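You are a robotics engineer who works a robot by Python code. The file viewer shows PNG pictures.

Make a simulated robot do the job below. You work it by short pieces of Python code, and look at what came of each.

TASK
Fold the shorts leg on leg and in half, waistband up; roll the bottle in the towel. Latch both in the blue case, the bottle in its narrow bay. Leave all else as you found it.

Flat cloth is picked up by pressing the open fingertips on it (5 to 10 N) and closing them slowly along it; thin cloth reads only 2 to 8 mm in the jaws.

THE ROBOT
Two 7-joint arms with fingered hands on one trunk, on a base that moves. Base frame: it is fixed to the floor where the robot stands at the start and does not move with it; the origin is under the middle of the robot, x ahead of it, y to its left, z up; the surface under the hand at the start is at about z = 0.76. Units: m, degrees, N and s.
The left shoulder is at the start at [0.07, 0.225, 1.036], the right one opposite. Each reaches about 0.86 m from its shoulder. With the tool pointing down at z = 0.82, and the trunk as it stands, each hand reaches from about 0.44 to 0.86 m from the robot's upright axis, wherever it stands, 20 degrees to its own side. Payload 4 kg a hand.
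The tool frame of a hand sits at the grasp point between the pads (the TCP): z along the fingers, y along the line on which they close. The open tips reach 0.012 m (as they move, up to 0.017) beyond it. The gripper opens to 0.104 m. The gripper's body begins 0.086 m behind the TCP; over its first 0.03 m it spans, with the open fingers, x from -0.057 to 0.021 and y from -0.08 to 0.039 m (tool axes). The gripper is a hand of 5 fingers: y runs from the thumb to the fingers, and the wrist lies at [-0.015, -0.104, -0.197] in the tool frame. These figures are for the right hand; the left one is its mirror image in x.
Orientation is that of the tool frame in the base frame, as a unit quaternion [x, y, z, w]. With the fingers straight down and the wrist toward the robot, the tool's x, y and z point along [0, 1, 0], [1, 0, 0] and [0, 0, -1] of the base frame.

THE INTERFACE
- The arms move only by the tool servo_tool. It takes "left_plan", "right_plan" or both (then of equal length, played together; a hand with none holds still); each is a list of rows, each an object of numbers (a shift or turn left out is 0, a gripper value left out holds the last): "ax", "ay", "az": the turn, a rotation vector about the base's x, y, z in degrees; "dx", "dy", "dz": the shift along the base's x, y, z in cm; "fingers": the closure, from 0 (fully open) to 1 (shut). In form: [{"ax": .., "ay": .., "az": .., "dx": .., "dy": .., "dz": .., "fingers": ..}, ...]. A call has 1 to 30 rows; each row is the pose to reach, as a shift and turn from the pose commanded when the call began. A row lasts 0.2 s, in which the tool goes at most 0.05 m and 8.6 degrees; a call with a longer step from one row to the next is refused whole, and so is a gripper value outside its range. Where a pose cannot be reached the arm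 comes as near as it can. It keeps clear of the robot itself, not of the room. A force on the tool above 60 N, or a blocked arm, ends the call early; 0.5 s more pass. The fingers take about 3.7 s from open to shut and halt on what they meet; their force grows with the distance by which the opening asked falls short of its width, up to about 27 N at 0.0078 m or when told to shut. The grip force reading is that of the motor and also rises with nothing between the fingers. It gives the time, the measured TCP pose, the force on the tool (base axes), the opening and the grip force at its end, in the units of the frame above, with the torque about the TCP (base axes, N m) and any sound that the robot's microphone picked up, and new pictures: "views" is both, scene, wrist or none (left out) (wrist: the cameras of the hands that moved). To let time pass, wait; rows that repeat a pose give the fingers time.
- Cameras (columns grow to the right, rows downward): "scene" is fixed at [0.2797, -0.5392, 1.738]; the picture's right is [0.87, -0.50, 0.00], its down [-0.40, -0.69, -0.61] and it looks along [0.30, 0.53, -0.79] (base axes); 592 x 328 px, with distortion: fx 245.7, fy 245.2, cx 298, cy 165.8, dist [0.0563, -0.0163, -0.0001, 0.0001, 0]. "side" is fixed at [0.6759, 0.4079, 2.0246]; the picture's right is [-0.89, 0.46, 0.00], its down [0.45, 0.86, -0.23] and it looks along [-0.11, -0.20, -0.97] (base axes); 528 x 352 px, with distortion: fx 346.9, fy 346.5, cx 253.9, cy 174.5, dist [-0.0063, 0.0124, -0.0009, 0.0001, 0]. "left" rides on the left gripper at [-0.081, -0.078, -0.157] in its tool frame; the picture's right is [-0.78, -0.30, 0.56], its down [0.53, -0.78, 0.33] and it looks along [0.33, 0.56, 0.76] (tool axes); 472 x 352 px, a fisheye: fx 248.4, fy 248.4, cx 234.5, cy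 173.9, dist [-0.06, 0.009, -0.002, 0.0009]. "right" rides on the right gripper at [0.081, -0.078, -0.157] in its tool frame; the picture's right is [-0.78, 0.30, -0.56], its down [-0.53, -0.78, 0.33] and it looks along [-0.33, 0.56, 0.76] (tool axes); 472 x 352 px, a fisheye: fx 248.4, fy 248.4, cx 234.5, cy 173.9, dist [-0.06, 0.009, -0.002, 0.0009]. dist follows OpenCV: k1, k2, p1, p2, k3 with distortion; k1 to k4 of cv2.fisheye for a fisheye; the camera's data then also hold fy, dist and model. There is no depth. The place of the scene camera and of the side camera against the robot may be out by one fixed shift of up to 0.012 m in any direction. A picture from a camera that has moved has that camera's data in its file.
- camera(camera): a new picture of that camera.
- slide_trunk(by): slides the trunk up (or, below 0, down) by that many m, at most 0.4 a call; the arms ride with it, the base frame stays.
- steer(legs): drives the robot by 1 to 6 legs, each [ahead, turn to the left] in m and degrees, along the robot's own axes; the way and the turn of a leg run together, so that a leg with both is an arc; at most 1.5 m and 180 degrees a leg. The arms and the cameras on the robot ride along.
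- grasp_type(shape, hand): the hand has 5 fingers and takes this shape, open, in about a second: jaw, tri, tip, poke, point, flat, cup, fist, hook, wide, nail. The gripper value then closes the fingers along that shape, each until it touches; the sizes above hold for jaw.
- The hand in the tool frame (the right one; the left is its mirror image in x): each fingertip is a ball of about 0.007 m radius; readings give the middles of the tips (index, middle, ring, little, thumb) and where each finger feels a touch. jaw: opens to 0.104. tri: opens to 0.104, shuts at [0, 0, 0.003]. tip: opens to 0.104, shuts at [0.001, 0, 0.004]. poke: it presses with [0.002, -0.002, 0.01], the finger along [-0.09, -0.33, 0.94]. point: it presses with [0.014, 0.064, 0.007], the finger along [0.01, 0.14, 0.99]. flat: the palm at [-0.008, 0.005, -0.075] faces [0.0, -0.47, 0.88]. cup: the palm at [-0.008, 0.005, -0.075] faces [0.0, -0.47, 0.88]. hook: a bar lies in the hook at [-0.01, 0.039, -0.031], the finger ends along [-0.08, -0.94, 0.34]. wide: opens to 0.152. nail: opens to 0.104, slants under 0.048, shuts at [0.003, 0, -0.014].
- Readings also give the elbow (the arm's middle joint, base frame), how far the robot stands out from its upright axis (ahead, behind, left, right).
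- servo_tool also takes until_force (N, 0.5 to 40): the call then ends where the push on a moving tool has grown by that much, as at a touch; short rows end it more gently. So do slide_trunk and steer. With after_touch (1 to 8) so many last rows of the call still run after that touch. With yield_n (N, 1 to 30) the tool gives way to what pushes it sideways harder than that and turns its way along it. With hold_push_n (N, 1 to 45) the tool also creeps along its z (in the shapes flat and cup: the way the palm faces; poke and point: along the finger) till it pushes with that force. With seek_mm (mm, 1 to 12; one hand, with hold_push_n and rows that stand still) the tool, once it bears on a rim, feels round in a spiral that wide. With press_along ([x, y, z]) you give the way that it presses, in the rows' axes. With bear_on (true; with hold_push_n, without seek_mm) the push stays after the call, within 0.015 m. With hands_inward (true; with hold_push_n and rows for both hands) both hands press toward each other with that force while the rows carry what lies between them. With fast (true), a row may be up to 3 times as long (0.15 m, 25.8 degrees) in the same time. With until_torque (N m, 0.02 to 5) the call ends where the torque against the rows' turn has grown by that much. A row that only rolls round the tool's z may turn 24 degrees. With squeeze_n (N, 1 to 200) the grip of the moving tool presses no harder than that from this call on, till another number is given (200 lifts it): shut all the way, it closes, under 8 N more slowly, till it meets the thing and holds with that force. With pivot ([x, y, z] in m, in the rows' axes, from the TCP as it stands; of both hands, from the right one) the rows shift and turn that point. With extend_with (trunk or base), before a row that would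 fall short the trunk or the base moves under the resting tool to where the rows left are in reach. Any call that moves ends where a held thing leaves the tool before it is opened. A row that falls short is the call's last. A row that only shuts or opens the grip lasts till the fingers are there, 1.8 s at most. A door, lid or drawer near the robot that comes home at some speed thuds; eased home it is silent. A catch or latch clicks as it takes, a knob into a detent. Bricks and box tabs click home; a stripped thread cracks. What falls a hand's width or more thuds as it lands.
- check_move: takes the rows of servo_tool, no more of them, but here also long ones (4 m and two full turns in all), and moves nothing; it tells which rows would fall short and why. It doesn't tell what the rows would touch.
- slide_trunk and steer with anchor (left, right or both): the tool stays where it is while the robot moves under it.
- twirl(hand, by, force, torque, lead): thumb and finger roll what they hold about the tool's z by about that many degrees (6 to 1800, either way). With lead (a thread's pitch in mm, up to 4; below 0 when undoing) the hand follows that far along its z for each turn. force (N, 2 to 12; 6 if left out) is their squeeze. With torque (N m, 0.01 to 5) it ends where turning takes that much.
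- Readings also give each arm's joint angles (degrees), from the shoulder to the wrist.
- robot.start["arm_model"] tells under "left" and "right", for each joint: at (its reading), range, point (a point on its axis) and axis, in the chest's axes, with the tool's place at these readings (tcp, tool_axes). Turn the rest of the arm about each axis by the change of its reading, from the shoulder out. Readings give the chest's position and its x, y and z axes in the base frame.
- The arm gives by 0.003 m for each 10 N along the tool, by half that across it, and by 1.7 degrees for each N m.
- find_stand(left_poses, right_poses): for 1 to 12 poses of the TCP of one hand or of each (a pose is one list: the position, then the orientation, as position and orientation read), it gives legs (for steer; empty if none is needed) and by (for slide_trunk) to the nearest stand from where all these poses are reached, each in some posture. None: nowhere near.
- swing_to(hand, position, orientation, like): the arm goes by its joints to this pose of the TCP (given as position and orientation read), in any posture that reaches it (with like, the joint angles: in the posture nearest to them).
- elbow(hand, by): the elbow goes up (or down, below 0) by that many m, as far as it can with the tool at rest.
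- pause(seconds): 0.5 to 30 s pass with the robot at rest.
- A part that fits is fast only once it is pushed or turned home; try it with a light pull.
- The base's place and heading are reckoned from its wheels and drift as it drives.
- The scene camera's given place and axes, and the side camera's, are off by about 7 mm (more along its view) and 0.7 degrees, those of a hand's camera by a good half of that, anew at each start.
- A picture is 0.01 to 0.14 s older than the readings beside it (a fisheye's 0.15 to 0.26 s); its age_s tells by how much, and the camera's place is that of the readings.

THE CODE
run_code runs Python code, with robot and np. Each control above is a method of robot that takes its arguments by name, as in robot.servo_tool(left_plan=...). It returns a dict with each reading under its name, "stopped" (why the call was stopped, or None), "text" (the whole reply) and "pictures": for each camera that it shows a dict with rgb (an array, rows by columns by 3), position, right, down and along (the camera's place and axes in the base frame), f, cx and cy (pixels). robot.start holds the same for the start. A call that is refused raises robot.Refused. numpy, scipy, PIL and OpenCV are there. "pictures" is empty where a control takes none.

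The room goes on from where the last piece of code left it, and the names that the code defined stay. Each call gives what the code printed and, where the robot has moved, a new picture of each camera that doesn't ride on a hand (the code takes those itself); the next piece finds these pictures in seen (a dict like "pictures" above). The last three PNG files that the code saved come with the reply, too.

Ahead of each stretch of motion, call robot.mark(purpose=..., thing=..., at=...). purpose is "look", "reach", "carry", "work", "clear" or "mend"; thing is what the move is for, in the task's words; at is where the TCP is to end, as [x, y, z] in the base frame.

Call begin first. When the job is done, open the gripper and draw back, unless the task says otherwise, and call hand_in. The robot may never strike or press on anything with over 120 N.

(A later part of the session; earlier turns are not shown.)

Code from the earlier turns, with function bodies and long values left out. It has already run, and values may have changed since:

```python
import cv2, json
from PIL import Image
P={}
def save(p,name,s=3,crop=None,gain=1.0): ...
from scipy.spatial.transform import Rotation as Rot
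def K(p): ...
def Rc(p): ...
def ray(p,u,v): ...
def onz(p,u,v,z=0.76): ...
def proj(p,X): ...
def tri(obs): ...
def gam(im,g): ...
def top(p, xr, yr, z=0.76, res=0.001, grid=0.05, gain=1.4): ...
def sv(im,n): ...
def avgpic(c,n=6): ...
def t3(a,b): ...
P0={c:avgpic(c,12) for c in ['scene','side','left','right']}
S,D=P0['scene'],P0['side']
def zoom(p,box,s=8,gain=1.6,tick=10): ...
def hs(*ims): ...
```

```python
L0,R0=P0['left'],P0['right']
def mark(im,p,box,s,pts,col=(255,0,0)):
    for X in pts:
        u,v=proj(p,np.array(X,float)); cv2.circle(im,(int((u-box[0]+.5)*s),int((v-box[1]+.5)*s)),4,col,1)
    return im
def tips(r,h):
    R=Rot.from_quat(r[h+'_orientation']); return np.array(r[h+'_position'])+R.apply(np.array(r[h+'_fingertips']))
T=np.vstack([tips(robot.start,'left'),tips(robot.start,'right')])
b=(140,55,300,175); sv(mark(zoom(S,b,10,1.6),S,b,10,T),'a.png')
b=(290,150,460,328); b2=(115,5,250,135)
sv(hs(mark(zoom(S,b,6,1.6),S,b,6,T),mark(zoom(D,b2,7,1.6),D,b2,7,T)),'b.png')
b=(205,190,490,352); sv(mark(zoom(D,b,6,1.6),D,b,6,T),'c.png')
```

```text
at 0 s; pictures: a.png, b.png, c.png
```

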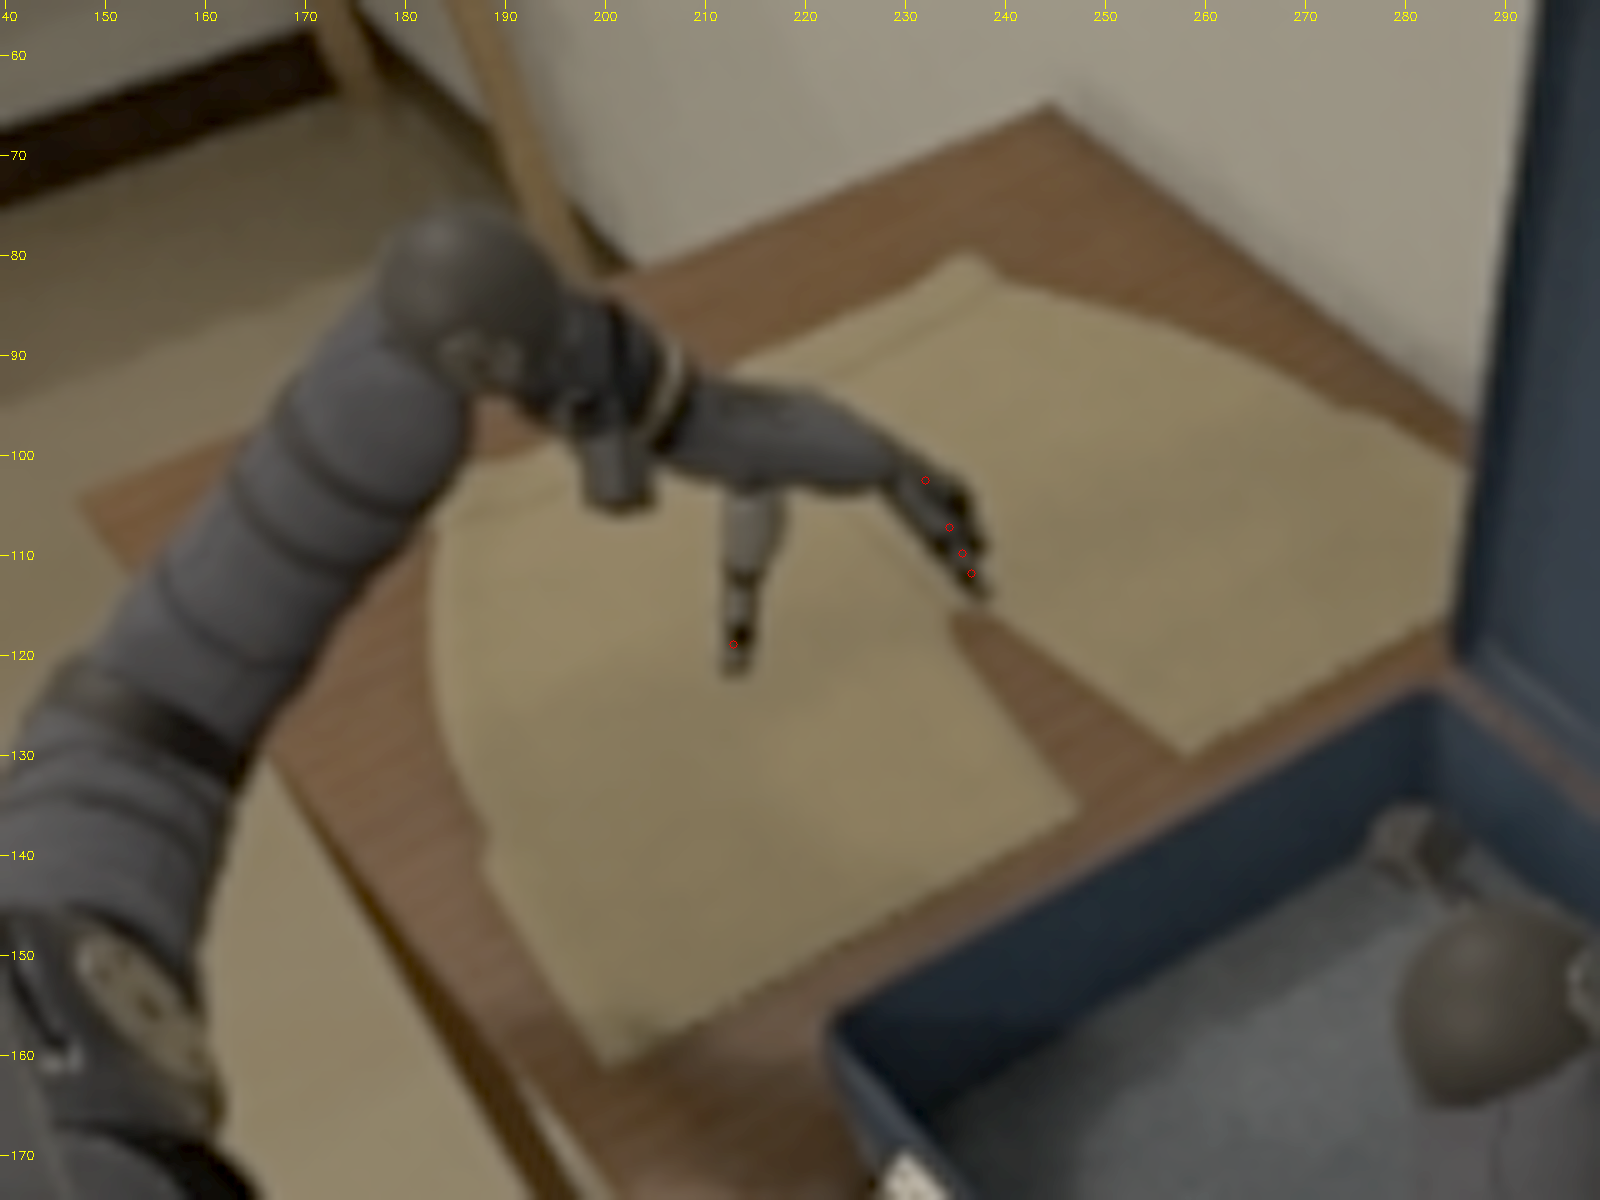

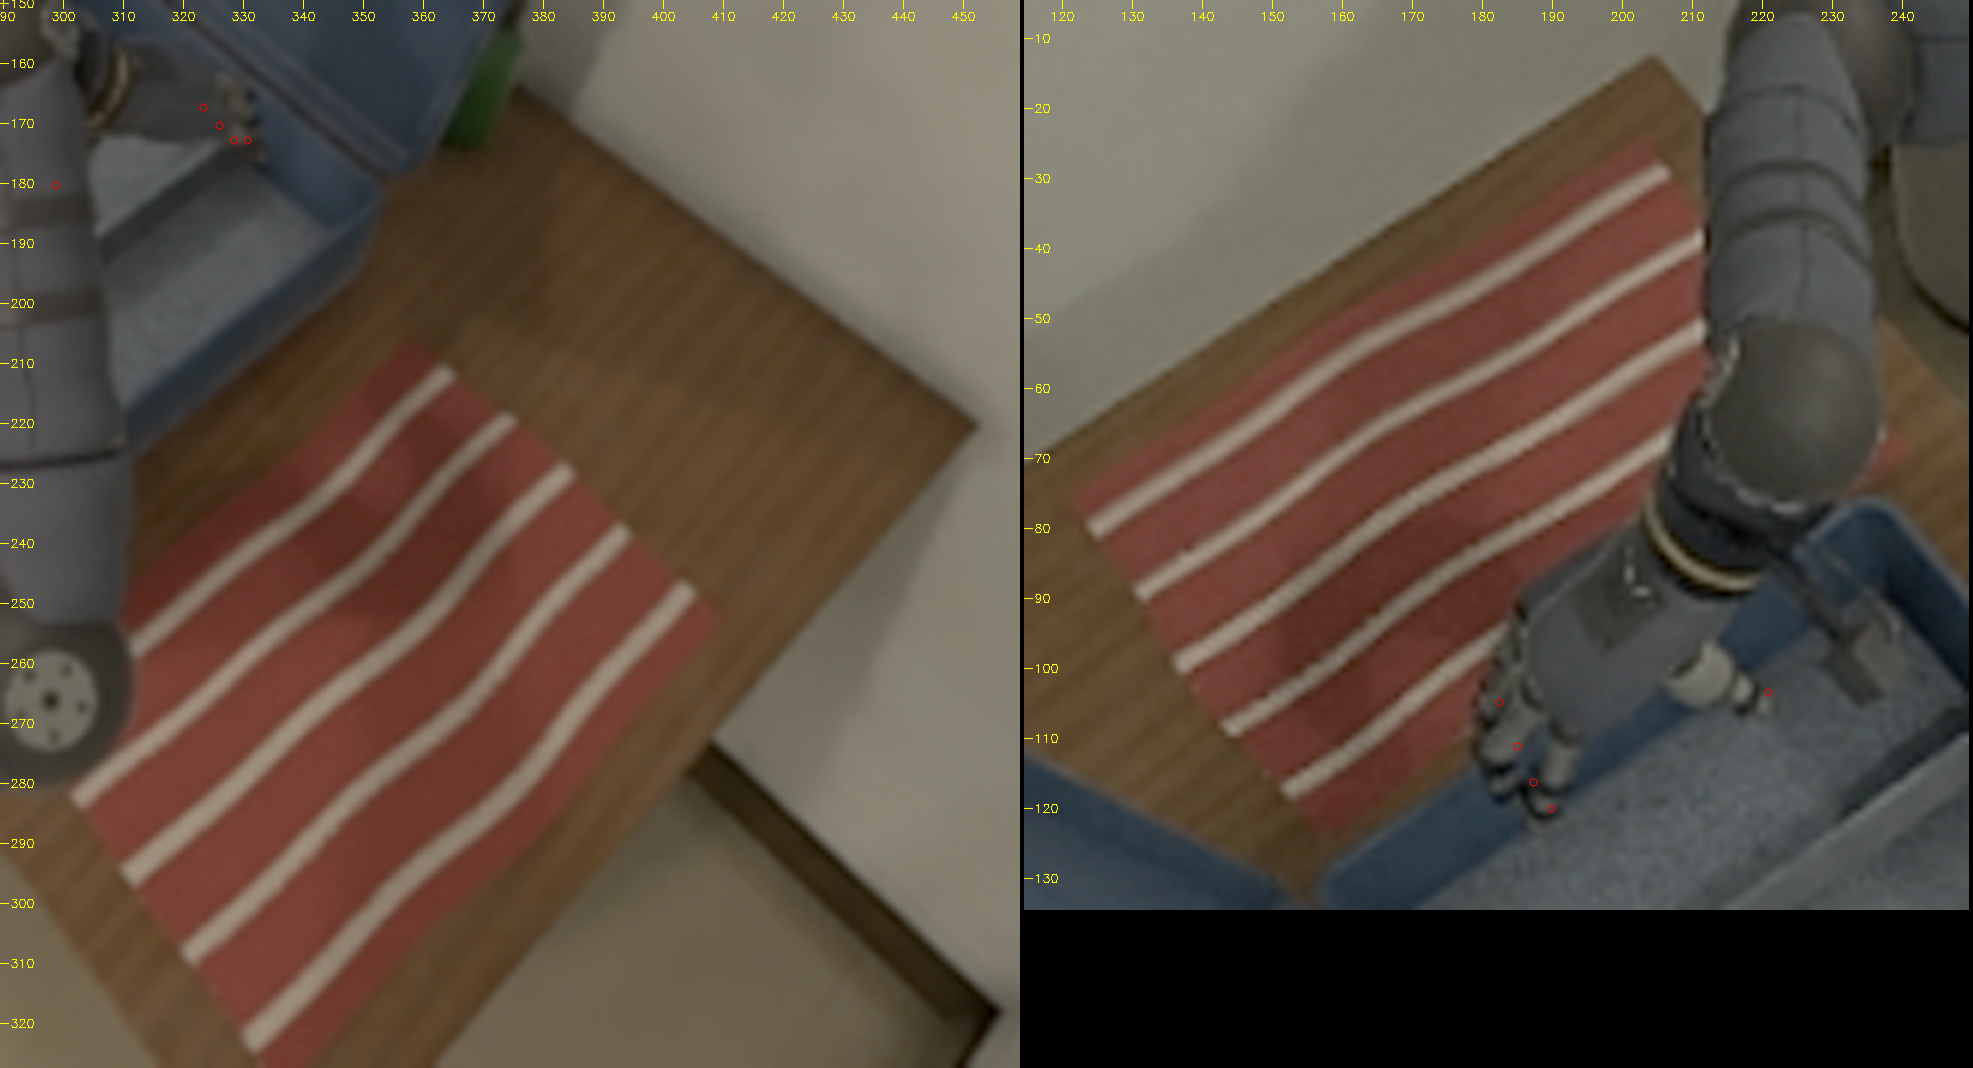

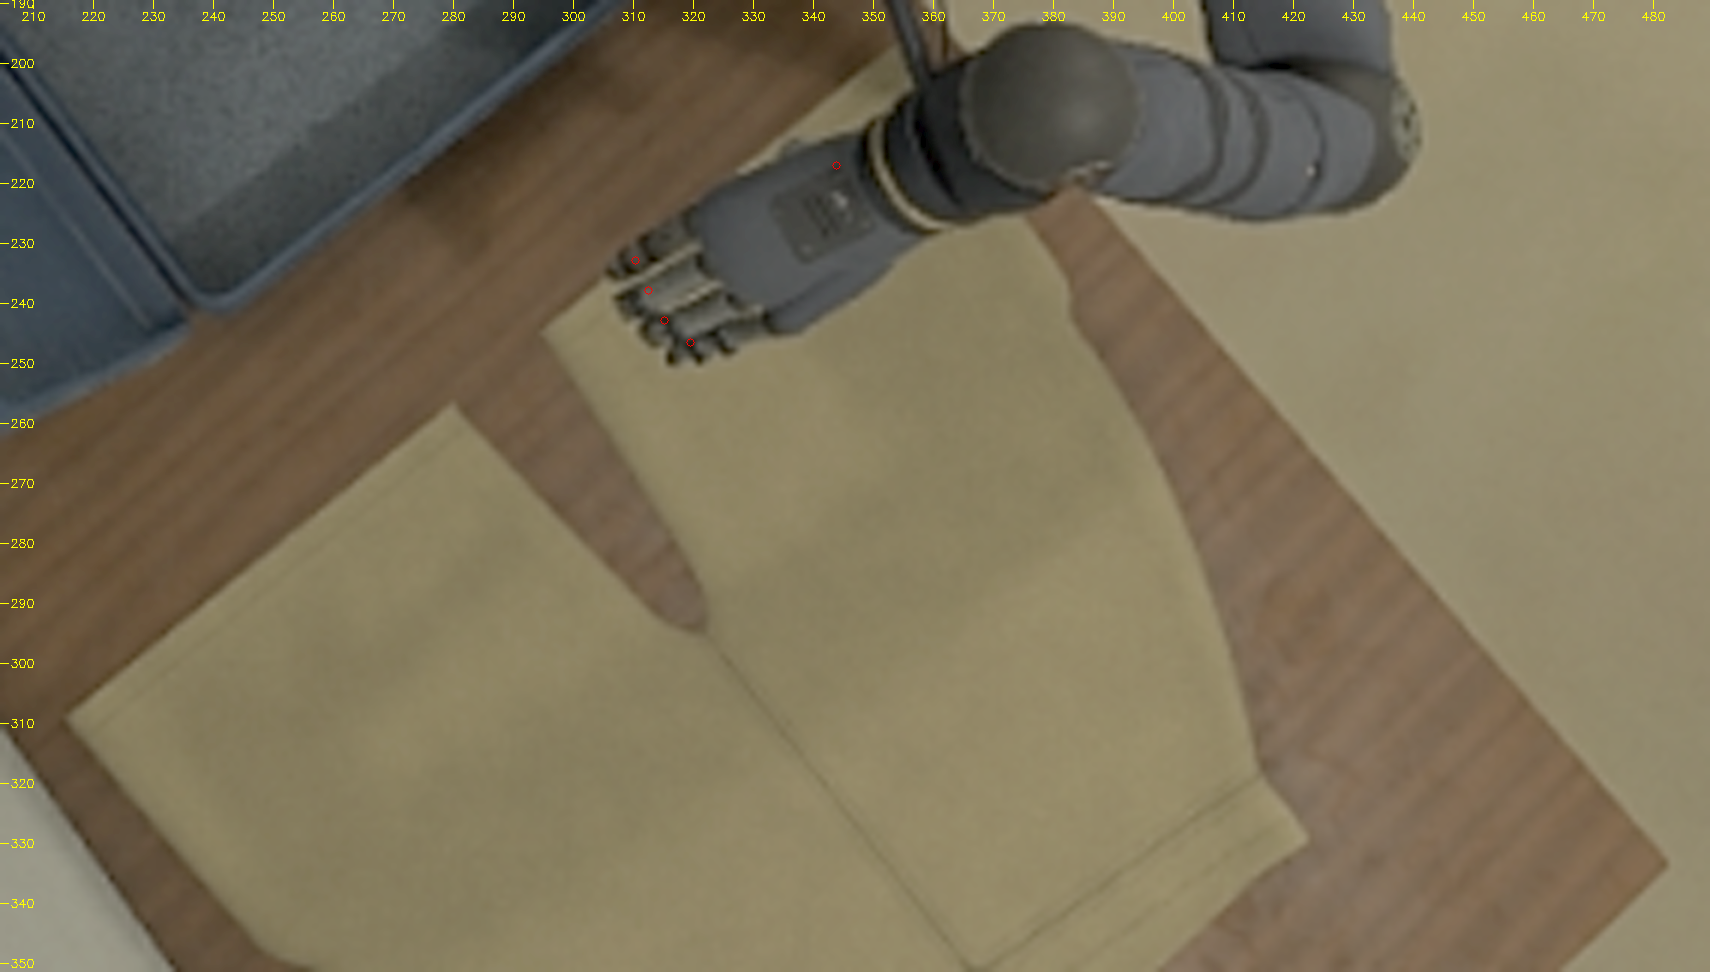

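```python
from scipy.optimize import least_squares
def wristp(r,h):
    R=Rot.from_quat(r[h+'_orientation']); return np.array(r[h+'_position'])+R.apply([0.015 if h=='left' else -0.015,-0.104,-0.197])
RAW=dict(P0)
FE={ # name:(kind, obs)
'tnl':('t',{'scene':(146.8,104.3),'side':(482.6,333.4)}),
'tfr':('t',{'scene':(452.5,220.4),'side':(61.5,106.3)}),
'hfo':('c',{'side':(215.4,308.8),'left':(202,91.8)}),
'hfi':('c',{'scene':(258.2,130.6),'side':(280.3,256.4),'left':(260,163.5)}),
'hni':('c',{'scene':(247.7,135.2),'side':(294.6,244.7),'left':(282.5,192)}),
'hno':('c',{'scene':(200.3,161.5),'left':(388,343)}),
's1':('c',{'scene':(364,211.3),'side':(152,118.2),'right':(264.8,202)}),
's2':('c',{'scene':(374.3,219),'side':(143.8,109)}),
's3':('c',{'scene':(384.2,227.6),'side':(136.8,100)}),
's4':('c',{'scene':(393.6,237.8),'side':(131,89.4)}),
's5':('c',{'scene':(404.2,247.8),'side':(124.2,80.5)}),
's5n':('c',{'scene':(331,323.3),'side':(206.2,28.8)}),
'div':('f',{'side':(178.5,160.3),'right':(175,129.5)}),
'catchR':('f',{'scene':(370.3,89.3),'side':(104.8,128.3)}),
'latR':('f',{'scene':(260.5,232.2),'side':(265,89.5)}),
'cnl':('f',{'scene':(222.8,156.6),'side':(320.6,175.3),'left':(452,221)}),
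'cfl':('f',{'scene':(282.5,123.8),'side':(240,240.5),'left':(264.5,58)}),
'cfr':('f',{'scene':(352.7,181),'side':(157,131)}),
}
KN=[(wristp(robot.start,'left'),{'scene':(186.5,84),'side':(379.8,207.5)},1.0),
    (wristp(robot.start,'right'),{'scene':(288,156),'side':(224.5,64)},1.0),
    (T[4],{'scene':(212.9,120.7),'left':(270,290)},1.0),(T[9],{'side':(219.5,105.3),'right':(205,297)},1.0)]
cams=['scene','side','left','right']
def corr(p,v):
    q=dict(p); R=Rot.from_rotvec(v[3:6]); q['position']=np.array(p['position'])+v[:3]
    for k in ('right','down','along'): q[k]=R.apply(np.array(p[k]))
    return q
names=list(FE)
X0=np.array([tri([(RAW[c],*uv) for c,uv in FE[n][1].items()])[0] for n in names])
def res(x):
    C={c:corr(RAW[c],x[6*i:6*i+6]) for i,c in enumerate(cams)}; zt=x[24]; X=x[25:].reshape(-1,3); r=[]
    for n,Xi in zip(names,X):
        for c,uv in FE[n][1].items(): r+=list((proj(C[c],Xi)-uv)/((0.5 if c in('scene','side') else 1.0)*(2.5 if n[0]=='c' or n=='div' else 1)))
        if FE[n][0]=='t': r.append((Xi[2]-zt)/0.001)
        if FE[n][0]=='c': r.append((Xi[2]-zt-0.003)/0.002)
    for Xi,o,s in KN:
        for c,uv in o.items(): r+=list((proj(C[c],Xi)-uv)/(s*(1 if c in('scene','side') else 3)))
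    for i,c in enumerate(cams):
        r+=list(x[6*i:6*i+3]/(0.008 if i<2 else 0.003)); r+=list(x[6*i+3:6*i+6]/np.radians(0.6 if i<2 else 0.3))
    return np.array(r)
s=least_squares(res,np.r_[np.zeros(24),0.75,X0.ravel()],loss='soft_l1')
print(s.cost,'zt',s.x[24]); CC={c:s.x[6*i:6*i+6] for i,c in enumerate(cams)}
for c in cams: print(c,(CC[c][:3]*1000).round(1),np.degrees(CC[c][3:]).round(2))
for n,X in zip(names,s.x[25:].reshape(-1,3)): print(n,X.round(4),{c:(proj(corr(RAW[c],CC[c]),X)-uv).round(1).tolist() for c,uv in FE[n][1].items()})
for Xi,o,_ in KN: print({c:(proj(corr(RAW[c],CC[c]),Xi)-uv).round(1).tolist() for c,uv in o.items()})
```

```text
9.518890488449735 zt 0.7576406538399401
scene [ 2.1  6.  -3.8] [ 0.25 -0.11  0.01]
side [-2.5  0.1  2.1] [-0.12  0.23  0.04]
left [ 1.4  2.9 -1.7] [ 0.    0.08 -0.15]
right [3.7 0.1 1.5] [-0.15 -0.35 -0.  ]
tnl [0.0969 0.9907 0.7576] {'scene': [0.2, -0.2], 'side': [0.1, -0.1]}
tfr [ 1.0775 -0.4537  0.7574] {'scene': [0.1, -0.3], 'side': [0.1, -0.2]}
hfo [0.8679 0.5032 0.761 ] {'side': [0.1, 0.1], 'left': [0.5, -0.1]}
hfi [0.5871 0.4506 0.761 ] {'scene': [-0.1, -0.4], 'side': [-0.2, 0.1], 'left': [0.7, 0.4]}
hni [0.5207 0.4385 0.7611] {'scene': [0.3, 0.6], 'side': [0.2, -0.0], 'left': [-0.4, -0.0]}
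hno [0.2405 0.3867 0.7613] {'scene': [-0.4, 0.3], 'left': [-0.4, -0.5]}
s1 [ 0.7803 -0.2413  0.7601] {'scene': [0.0, 0.0], 'side': [0.3, 0.1], 'right': [0.7, -0.3]}
s2 [ 0.7943 -0.2916  0.7609] {'scene': [0.0, 0.1], 'side': [0.0, 0.1]}
s3 [ 0.8041 -0.3407  0.7605] {'scene': [-0.1, -0.0], 'side': [-0.1, -0.1]}
s4 [ 0.8066 -0.3926  0.7609] {'scene': [-0.1, 0.1], 'side': [-0.1, 0.1]}
s5 [ 0.8152 -0.4422  0.7603] {'scene': [0.0, -0.1], 'side': [0.0, -0.1]}
s5n [ 0.4219 -0.5055  0.7605] {'scene': [-0.2, -0.0], 'side': [-0.2, -0.0]}
div [ 0.7553 -0.0164  0.8191] {'side': [0.4, 0.3], 'right': [0.9, 0.1]}
catchR [ 0.854  -0.0306  1.2272] {'scene': [0.3, -0.1], 'side': [0.2, 0.0]}
latR [ 0.3456 -0.126   0.8102] {'scene': [-0.0, 0.0], 'side': [-0.0, 0.0]}
cnl [0.3432 0.2726 0.8606] {'scene': [-0.2, -0.1], 'side': [-0.7, 0.9], 'left': [1.2, 0.4]}
cfl [0.6876 0.3388 0.8553] {'scene': [-0.1, -0.3], 'side': [-0.4, -0.4], 'left': [-0.3, 0.9]}
cfr [ 0.7765 -0.1364  0.8636] {'scene': [-0.2, 0.0], 'side': [-0.2, -0.0]}
{'scene': [0.2, 0.5], 'side': [-0.4, 0.0]}
{'scene': [1.3, 0.0], 'side': [0.4, -0.3]}
{'scene': [-0.1, -0.2], 'left': [-4.5, -0.3]}
{'side': [0.1, -0.0], 'right': [-1.6, -0.8]}
at 0 s; pictures: none, as the robot has not moved
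```

```python
ZT=0.758
CL={}
for c in cams:
    M=Rc(RAW[c]); CL[c]=np.r_[M@CC[c][:3],M@CC[c][3:]]   # in camera axes
def fix(p,c):
    M=Rc(p).T; return corr(p,np.r_[M@CL[c][:3],M@CL[c][3:]])
def pic(c,n=4): return fix(avgpic(c,n),c)
S,D,L0,R0=[fix(RAW[c],c) for c in cams]
tfl=onz(S,244.5,64.7,ZT); tnr=onz(D,204.5,12.3,ZT); tnl=onz(D,482.6,333.4,ZT); tfr=onz(D,61.5,106.3,ZT)
print(tfl,tnr,tnl,tfr)
d=(tnl-tnr)+(tfl-tfr); TH=np.arctan2(d[1],d[0])-np.pi/2; print(np.degrees(TH))
RT=Rot.from_euler('z',TH)
def W(u,v,z): return RT.apply([u,v,z])     # table frame -> base
def U(X): return RT.inv().apply(np.array(X,float))
print('table',[U(x).round(3) for x in (tnl,tfl,tnr,tfr)])
for n,X in zip(names,s.x[25:].reshape(-1,3)): print(n,U(X).round(4))
def tcam(p):
    q=dict(p)
    for k in ('position','right','down','along'): q[k]=U(p[k])
    return q
def ttop(p,ur,vr,z=ZT+0.003,res=0.001,grid=0.05,gain=1.5): return top(tcam(p),ur,vr,z,res,grid,gain)
sv(ttop(S,(0.2,1.05),(-0.7,1.05)),'a.png'); sv(ttop(D,(0.2,1.05),(-0.7,1.05)),'b.png')
def t2(a,b): 
    X,e=tri([(S,*a),(D,*b)]); return U(X).round(4),e
print('cap',t2((374.5,150),(116.5,160.5)))
print('tab tl',t2((336.3,62.8),(143,188)),'tab tr',t2((348.3,69),(128.5,167.5)))
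print('lid tr inner',t2((391,105),(91,100.5)),'outer',t2((395,105.5),(83,106)))
print('latL tip',t2((221.5,183.5),(316,149.5)))
print('bottle base',U(onz(S,368,174.5,ZT)),U(onz(S,371.5,172.5,ZT)),U(onz(S,364,173.5,ZT)))
print('handle',t2((239,193),(292,135)),t2((252.5,211),(275,112.5)))
```

```text
[0.78230061 1.11976414 0.758     ] [ 0.39255918 -0.58192434  0.758     ] [0.09770816 0.99044346 0.758     ] [ 1.07793323 -0.4525322   0.758     ]
10.634775915522322
table [array([0.279, 0.955, 0.758]), array([0.976, 0.956, 0.758]), array([ 0.278, -0.644,  0.758]), array([ 0.976, -0.644,  0.758])]
tnl [0.278  0.9558 0.7576]
tfr [ 0.9753 -0.6448  0.7574]
hfo [0.9458 0.3344 0.761 ]
hfi [0.6602 0.3346 0.761 ]
hni [0.5927 0.3348 0.7611]
hno [0.3077 0.3356 0.7613]
s1 [ 0.7224 -0.3812  0.7601]
s2 [ 0.7269 -0.4332  0.7609]
s3 [ 0.7274 -0.4832  0.7605]
s4 [ 0.7203 -0.5347  0.7609]
s5 [ 0.7196 -0.585   0.7603]
s5n [ 0.3214 -0.5747  0.7605]
div [ 0.7393 -0.1555  0.8191]
catchR [ 0.8337 -0.1876  1.2272]
latR [ 0.3164 -0.1876  0.8102]
cnl [0.3876 0.2046 0.8606]
cfl [0.7383 0.2061 0.8553]
cfr [ 0.738  -0.2774  0.8636]
cap (array([ 0.9015, -0.2474,  0.9174]), [0.0007, 0.0007])
tab tl (array([ 0.8457, -0.0062,  1.2377]), [0.0046, 0.0046]) tab tr (array([ 0.8445, -0.0668,  1.2407]), [0.0045, 0.0045])
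lid tr inner (array([ 0.8238, -0.2787,  1.2197]), [0.002, 0.002]) outer (array([ 0.8474, -0.2835,  1.2092]), [0.0002, 0.0002])
latL tip (array([0.3168, 0.1157, 0.807 ]), [0.0005, 0.0005])
bottle base [ 0.89203225 -0.26383807  0.758     ] [ 0.91438177 -0.26703516  0.758     ] [ 0.8819945  -0.24738231  0.758     ]
handle (array([0.35  , 0.0191, 0.8101]), [0.002, 0.002]) (array([ 0.3447, -0.0904,  0.8092]), [0.0005, 0.0005])
at 0 s; pictures: a.png, b.png
```

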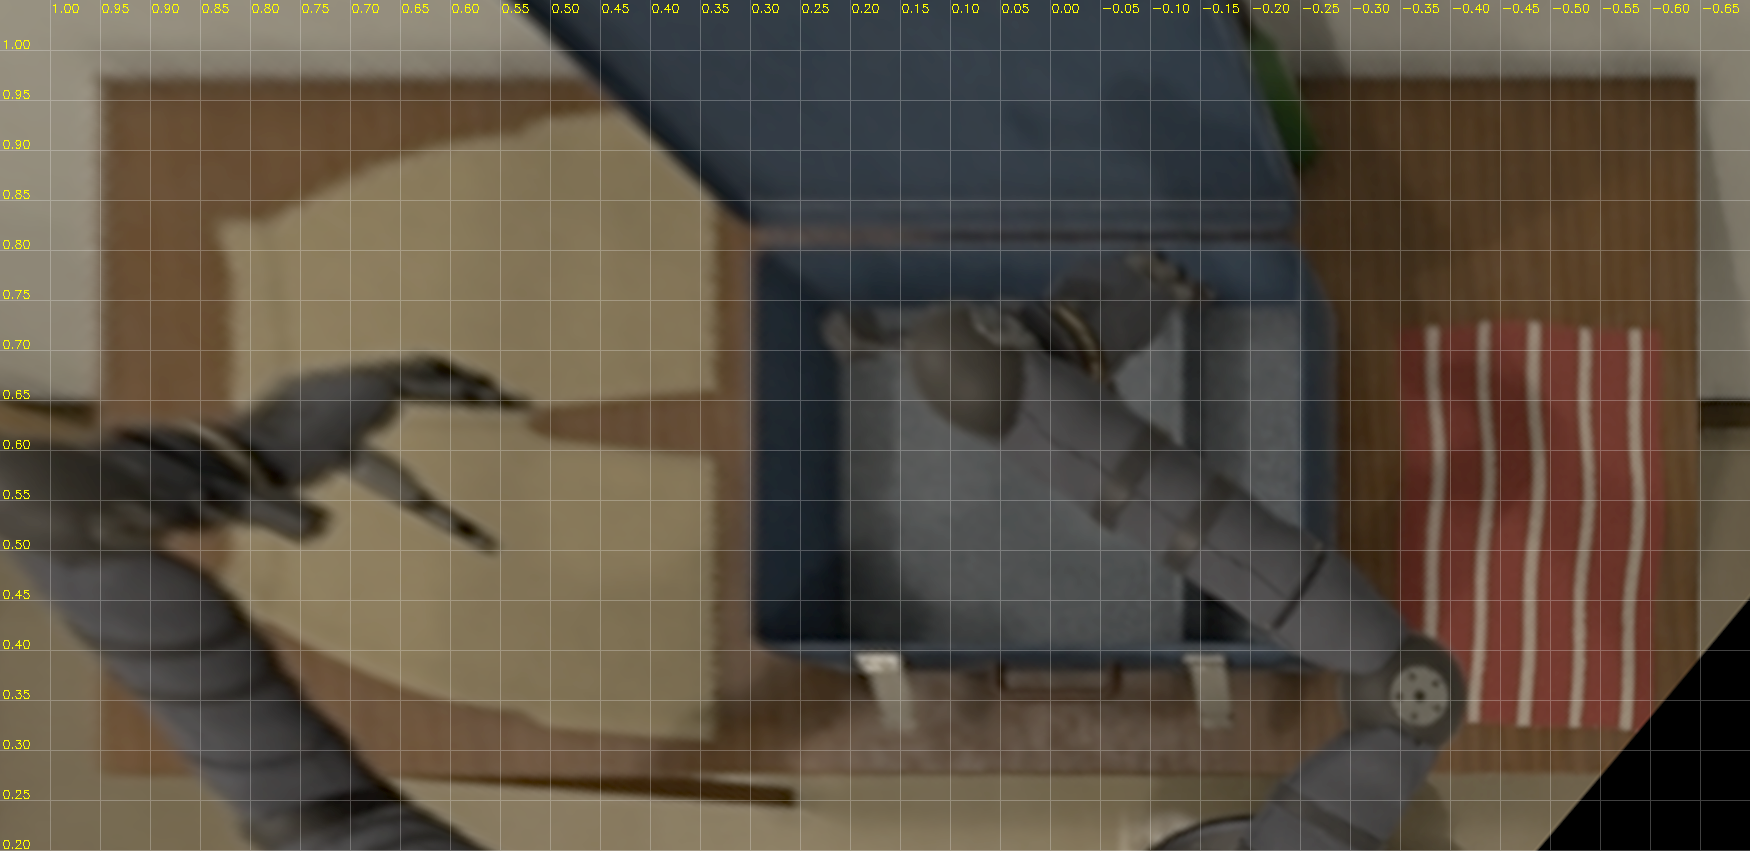

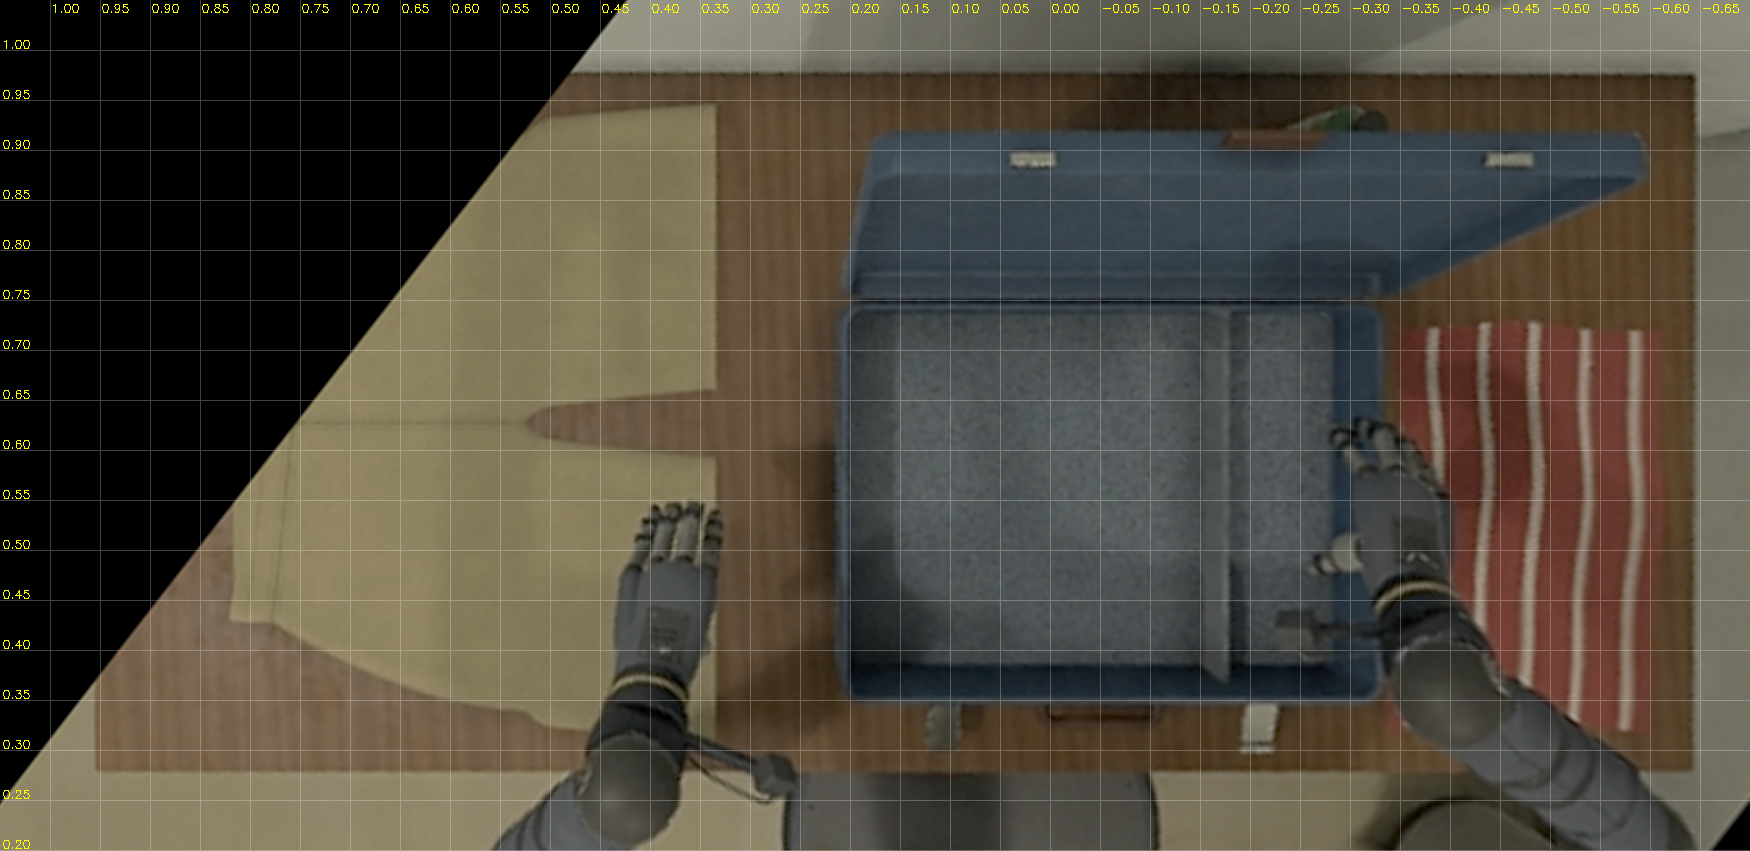

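```python
sv(ttop(S,(-1.2,1.2),(-1.3,2.2),z=0,res=0.0025,grid=0.2),'a.png'); sv(ttop(D,(-1.2,1.2),(-1.3,2.2),z=0,res=0.0025,grid=0.2),'b.png')
sv(hs(zoom(D,(220,0,470,190),5,1.7),zoom(S,(380,230,500,328),5,1.7)),'c.png')
for nm,uv in dict(skirt1=(405,277.5),skirt2=(447,319),corner=(450,322),left1=(173,64),left2=(190,78)).items(): print(nm,U(onz(S,*uv,0)).round(3),U(onz(S,*uv,0.08)).round(3))
```

```text
skirt1 [ 0.98  -0.708  0.   ] [ 0.943 -0.702  0.08 ]
skirt2 [ 0.973 -0.995  0.   ] [ 0.937 -0.975  0.08 ]
corner [ 0.973 -1.013  0.   ] [ 0.936 -0.993  0.08 ]
left1 [0.903 2.73  0.   ] [0.869 2.578 0.08 ]
left2 [0.928 2.312 0.   ] [0.893 2.178 0.08 ]
at 0 s; pictures: a.png, b.png, c.png
```

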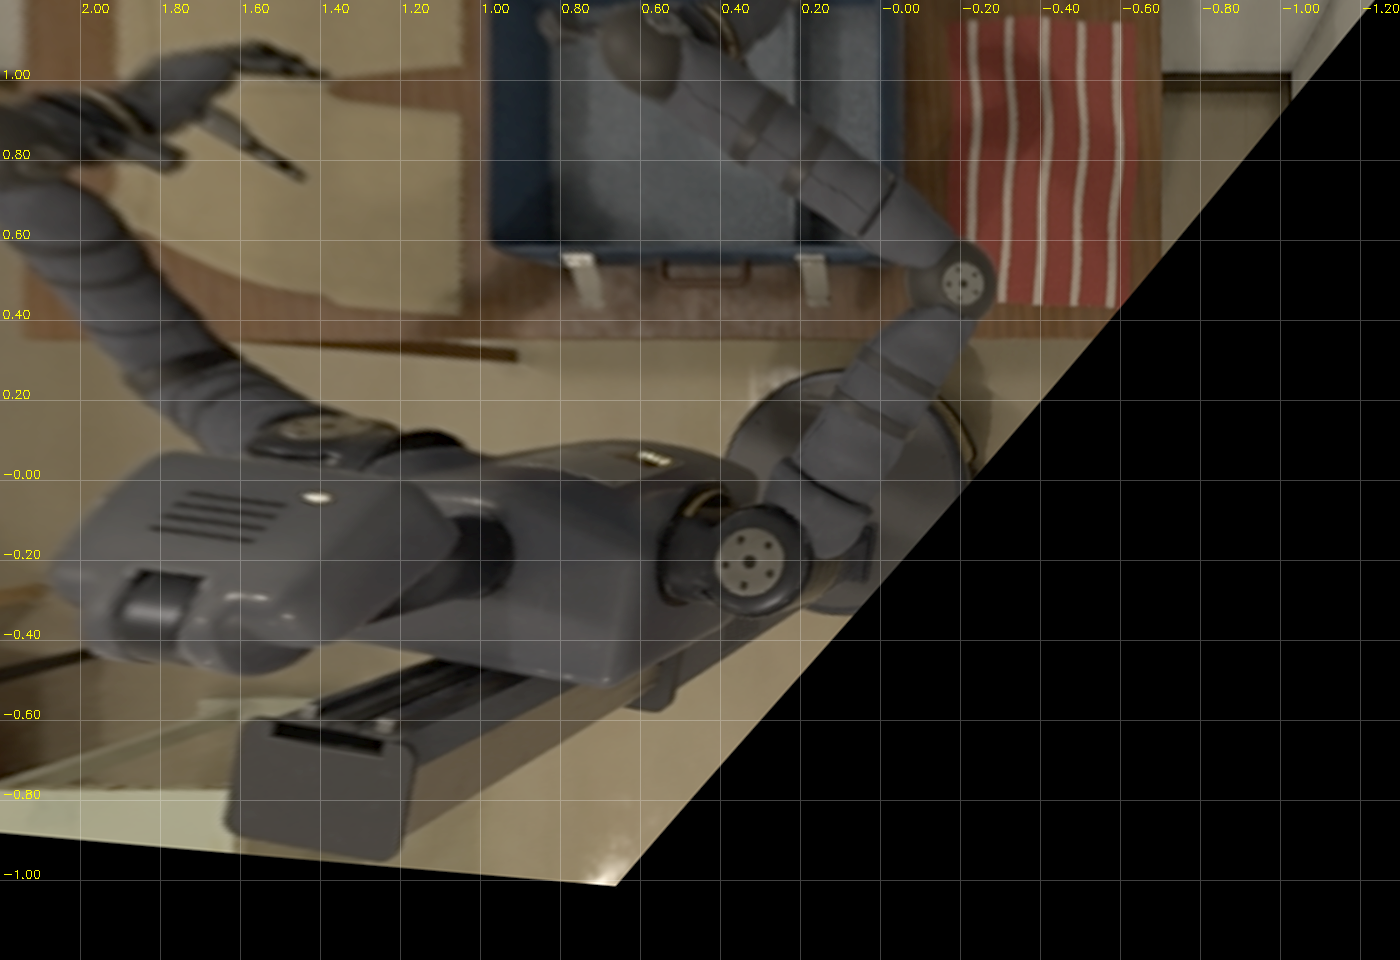

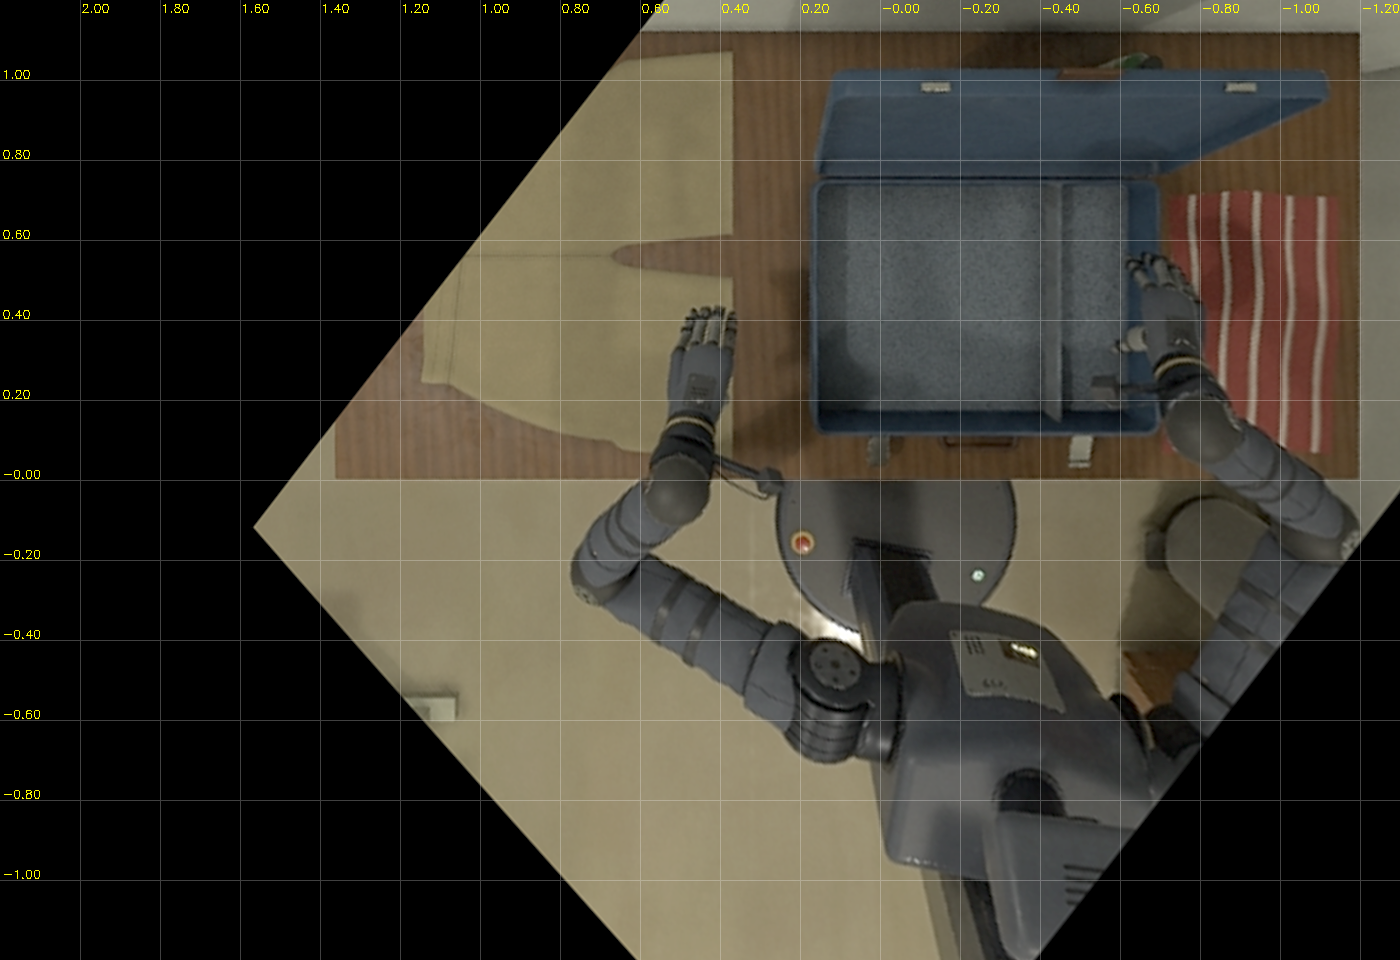

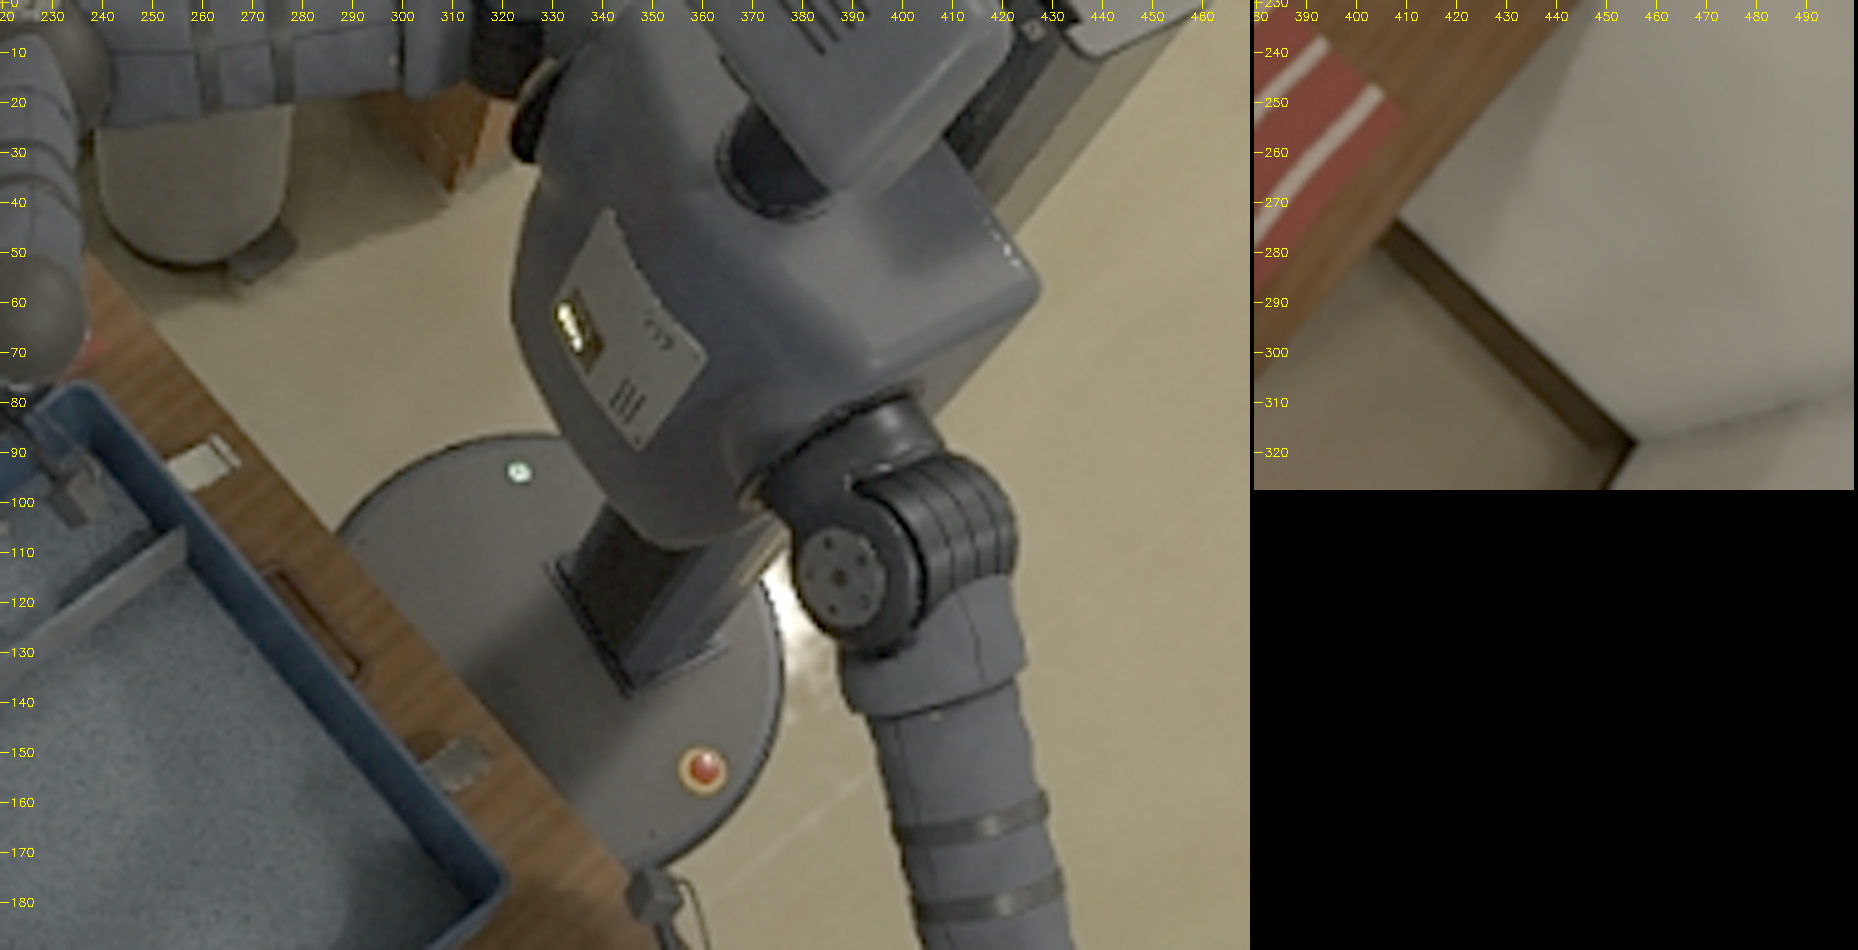

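```python
AM=robot.start['arm_model']
def rod(a,t):
    Kx=np.array([[0,-a[2],a[1]],[a[2],0,-a[0]],[-a[1],a[0],0]]); return np.eye(3)+np.sin(t)*Kx+(1-np.cos(t))*Kx@Kx
AMn={h:dict(at=np.radians(AM[h]['at']),lo=np.radians(np.array(AM[h]['range'])[:,0]),hi=np.radians(np.array(AM[h]['range'])[:,1]),
   pt=np.array(AM[h]['point']),ax=np.array(AM[h]['axis'])/np.linalg.norm(AM[h]['axis'],axis=1)[:,None],tcp=np.array(AM[h]['tcp']),Rt=Rot.from_matrix(np.array(AM[h]['tool_axes']).T).as_matrix()) for h in ('left','right')}
def fk(h,q):
    m=AMn[h]; R=np.eye(3); t=np.zeros(3); pts=[];axs=[]
    for i in range(7):
        pts.append(R@m['pt'][i]+t); axs.append(R@m['ax'][i])
        Ri=rod(m['ax'][i],q[i]-m['at'][i]); t=R@(m['pt'][i]-Ri@m['pt'][i])+t; R=R@Ri
    return R@m['tcp']+t,R@m['Rt'],np.array(pts),np.array(axs)
def ik(h,p,Rm,q0=None,it=80):
    m=AMn[h]; q=(m['at'] if q0 is None else q0).copy(); mg=np.radians(3)
    for k in range(it):
        x,R,pts,axs=fk(h,q); e=np.r_[p-x,0.3*Rot.from_matrix(Rm@R.T).as_rotvec()]
        if np.linalg.norm(e)<2e-4 and k>5: break
        J=np.vstack([np.cross(axs,x-pts).T,0.3*axs.T])
        mid=(m['lo']+m['hi'])/2; hr=(m['hi']-m['lo'])/2; g=-((q-mid)/hr)**7*0.15
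        act=np.ones(7,bool)
        for _ in range(3):
            Ja=J*act; Jp=Ja.T@np.linalg.inv(Ja@Ja.T+1e-4*np.eye(6)); dq=Jp@e+((np.eye(7)-Jp@Ja)@g)*act*(k<it*0.6)
            bad=((q<=m['lo']+mg+1e-6)&(dq<0))|((q>=m['hi']-mg-1e-6)&(dq>0))
            if not bad.any(): break
            act&=~bad
        dq*=min(1,0.3/max(np.abs(dq).max(),1e-9)); q=np.clip(q+dq,m['lo']+mg,m['hi']-mg)
    x,R,pts,axs=fk(h,q); e=np.r_[p-x,0.3*Rot.from_matrix(Rm@R.T).as_rotvec()]
    return q,np.linalg.norm(e),pts
R_DOWN=Rot.from_matrix(np.array([[0,1,0],[1,0,0],[0,0,-1.]]).T)
def O(yaw=0,pitch=0,roll=0):
    "tool orientation in table frame; pitch>0: fingers point forward; roll>0: fingers point left"
    return Rot.from_euler('z',yaw,degrees=True)*Rot.from_euler('x',roll,degrees=True)*Rot.from_euler('y',-pitch,degrees=True)*R_DOWN
def reach(h,stand,poses,q0=None,verbose=True):
    su,sv_,sh,sz=stand; Rb=Rot.from_euler('z',sh,degrees=True); c=np.array([su,sv_,sz]); out=[]
    for p,Ro in poses:
        q,e,pts=ik(h,Rb.inv().apply(np.array(p)-c),(Rb.inv()*Ro).as_matrix(),q0); q0=q
        el=Rb.apply(pts[3])+c; wr=Rb.apply(pts[5])+c
        out.append(e)
        if verbose: print(h,np.round(p,3),'err %.3f'%e,np.degrees(q).round(0),'elbow',el.round(2),'wrist',wr.round(2))
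    return out
for st in [(0.03,0.52,0,1.10),(0.05,0.55,0,1.2),(0.0,0.45,10,1.10)]:
    print(st)
    reach('right',st,[((0.925,0.375,0.77),O()),((0.65,0.375,1.0),O(0,10)),((0.34,0.375,0.78),O(0,0)),((0.34,0.375,0.78),O(0,30))])
    reach('left',st,[((0.81,0.79,0.77),O()),((0.65,0.79,0.92),O(0,10)),((0.445,0.79,0.78),O(0,0)),((0.445,0.79,0.78),O(0,30))])
```

```text
(0.03, 0.52, 0, 1.1)
right [0.925 0.375 0.77 ] err 0.111 [ 75.  -2. -91.   5.  81. -39.  13.] elbow [0.42 0.33 1.01] wrist [0.72 0.35 0.93]
right [0.65  0.375 1.   ] err 0.176 [103.  -6. -76.   5.  70. -77.  11.] elbow [0.42 0.35 1.18] wrist [0.72 0.39 1.24]
right [0.34  0.375 0.78 ] err 0.383 [ 69. -20. -90.   5.  65. -83.  31.] elbow [0.38 0.43 0.99] wrist [0.65 0.54 0.89]
right [0.34  0.375 0.78 ] err 0.349 [   6.  -20. -144.    5.  -24. -107.  155.] elbow [0.12 0.42 0.79] wrist [0.14 0.53 0.5 ]
left [0.81 0.79 0.77] err 0.000 [ 64.  16. -38.  35.  36. -54.   8.] elbow [0.4  0.83 0.98] wrist [0.71 0.81 0.97]
left [0.65 0.79 0.92] err 0.000 [ 47.  43. -31. 106.  36. -82.  33.] elbow [0.29 0.96 0.94] wrist [0.51 0.81 1.1 ]
left [0.445 0.79  0.78 ] err 0.000 [  6.  63. -25. 136.  30. -74.  54.] elbow [0.14 1.04 0.95] wrist [0.34 0.81 0.98]
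left [0.445 0.79  0.78 ] err 0.000 [-26.  60. -17. 139. -25. -51.  76.] elbow [0.04 1.03 0.94] wrist [0.26 0.8  0.9 ]
(0.05, 0.55, 0, 1.2)
right [0.925 0.375 0.77 ] err 0.129 [  66.   -1. -101.    5.  100.  -29.    4.] elbow [0.42 0.35 1.06] wrist [0.7  0.36 0.94]
right [0.65  0.375 1.   ] err 0.205 [ 92.  -3. -81.   5.  77. -69.   7.] elbow [0.45 0.36 1.21] wrist [0.76 0.38 1.22]
right [0.34  0.375 0.78 ] err 0.365 [ 46. -20. -90.   5.  37. -63.  53.] elbow [0.34 0.46 0.99] wrist [0.55 0.57 0.79]
right [0.34  0.375 0.78 ] err 0.289 [   3.  -20. -144.    5.  -20. -103.  154.] elbow [0.12 0.45 0.89] wrist [0.13 0.56 0.6 ]
left [0.81 0.79 0.77] err 0.000 [ 58.  11. -38.  28.  32. -43.   9.] elbow [0.4  0.83 1.04] wrist [0.71 0.8  0.97]
left [0.65 0.79 0.92] err 0.000 [ 33.  40. -32. 108.  24. -74.  37.] elbow [0.28 0.98 0.99] wrist [0.51 0.81 1.1 ]
left [0.445 0.79  0.78 ] err 0.000 [ -3.  52. -32. 128.  10. -67.  54.] elbow [0.12 1.03 0.99] wrist [0.34 0.8  0.98]
left [0.445 0.79  0.78 ] err 0.000 [-28.  42. -24. 125. -45. -40.  78.] elbow [0.02 0.99 0.97] wrist [0.26 0.8  0.9 ]
(0.0, 0.45, 10, 1.1)
right [0.925 0.375 0.77 ] err 0.108 [ 75.   3. -90.   5.  78. -39.  19.] elbow [0.42 0.3  1.01] wrist [0.72 0.34 0.93]
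right [0.65  0.375 1.   ] err 0.173 [102.  -4. -78.   5.  65. -78.  19.] elbow [0.41 0.34 1.17] wrist [0.71 0.42 1.24]
right [0.34  0.375 0.78 ] err 0.366 [ 69. -20. -85.   5.  56. -85.  43.] elbow [0.36 0.42 0.99] wrist [0.61 0.58 0.89]
right [0.34  0.375 0.78 ] err 0.333 [   7.  -20.  -84.    5.  -78. -105.  152.] elbow [0.12 0.38 0.8 ] wrist [0.14 0.49 0.51]
left [0.81 0.79 0.77] err 0.069 [ 72.   9. -68.  22.  63. -43.   2.] elbow [0.33 0.77 1.01] wrist [0.64 0.78 0.95]
left [0.65 0.79 0.92] err 0.000 [ 75.  43. -67.  85.  54. -60.  33.] elbow [0.24 0.93 1.04] wrist [0.51 0.81 1.1 ]
left [0.445 0.79  0.78 ] err 0.000 [ 54.  67. -72. 120.  42. -58.  52.] elbow [0.1  1.   1.02] wrist [0.34 0.8  0.98]
left [0.445 0.79  0.78 ] err 0.000 [ 30.  73. -67. 126. -20. -42.  92.] elbow [0.04 1.   1.01] wrist [0.26 0.8  0.9 ]
at 0 s; pictures: none, as the robot has not moved
```

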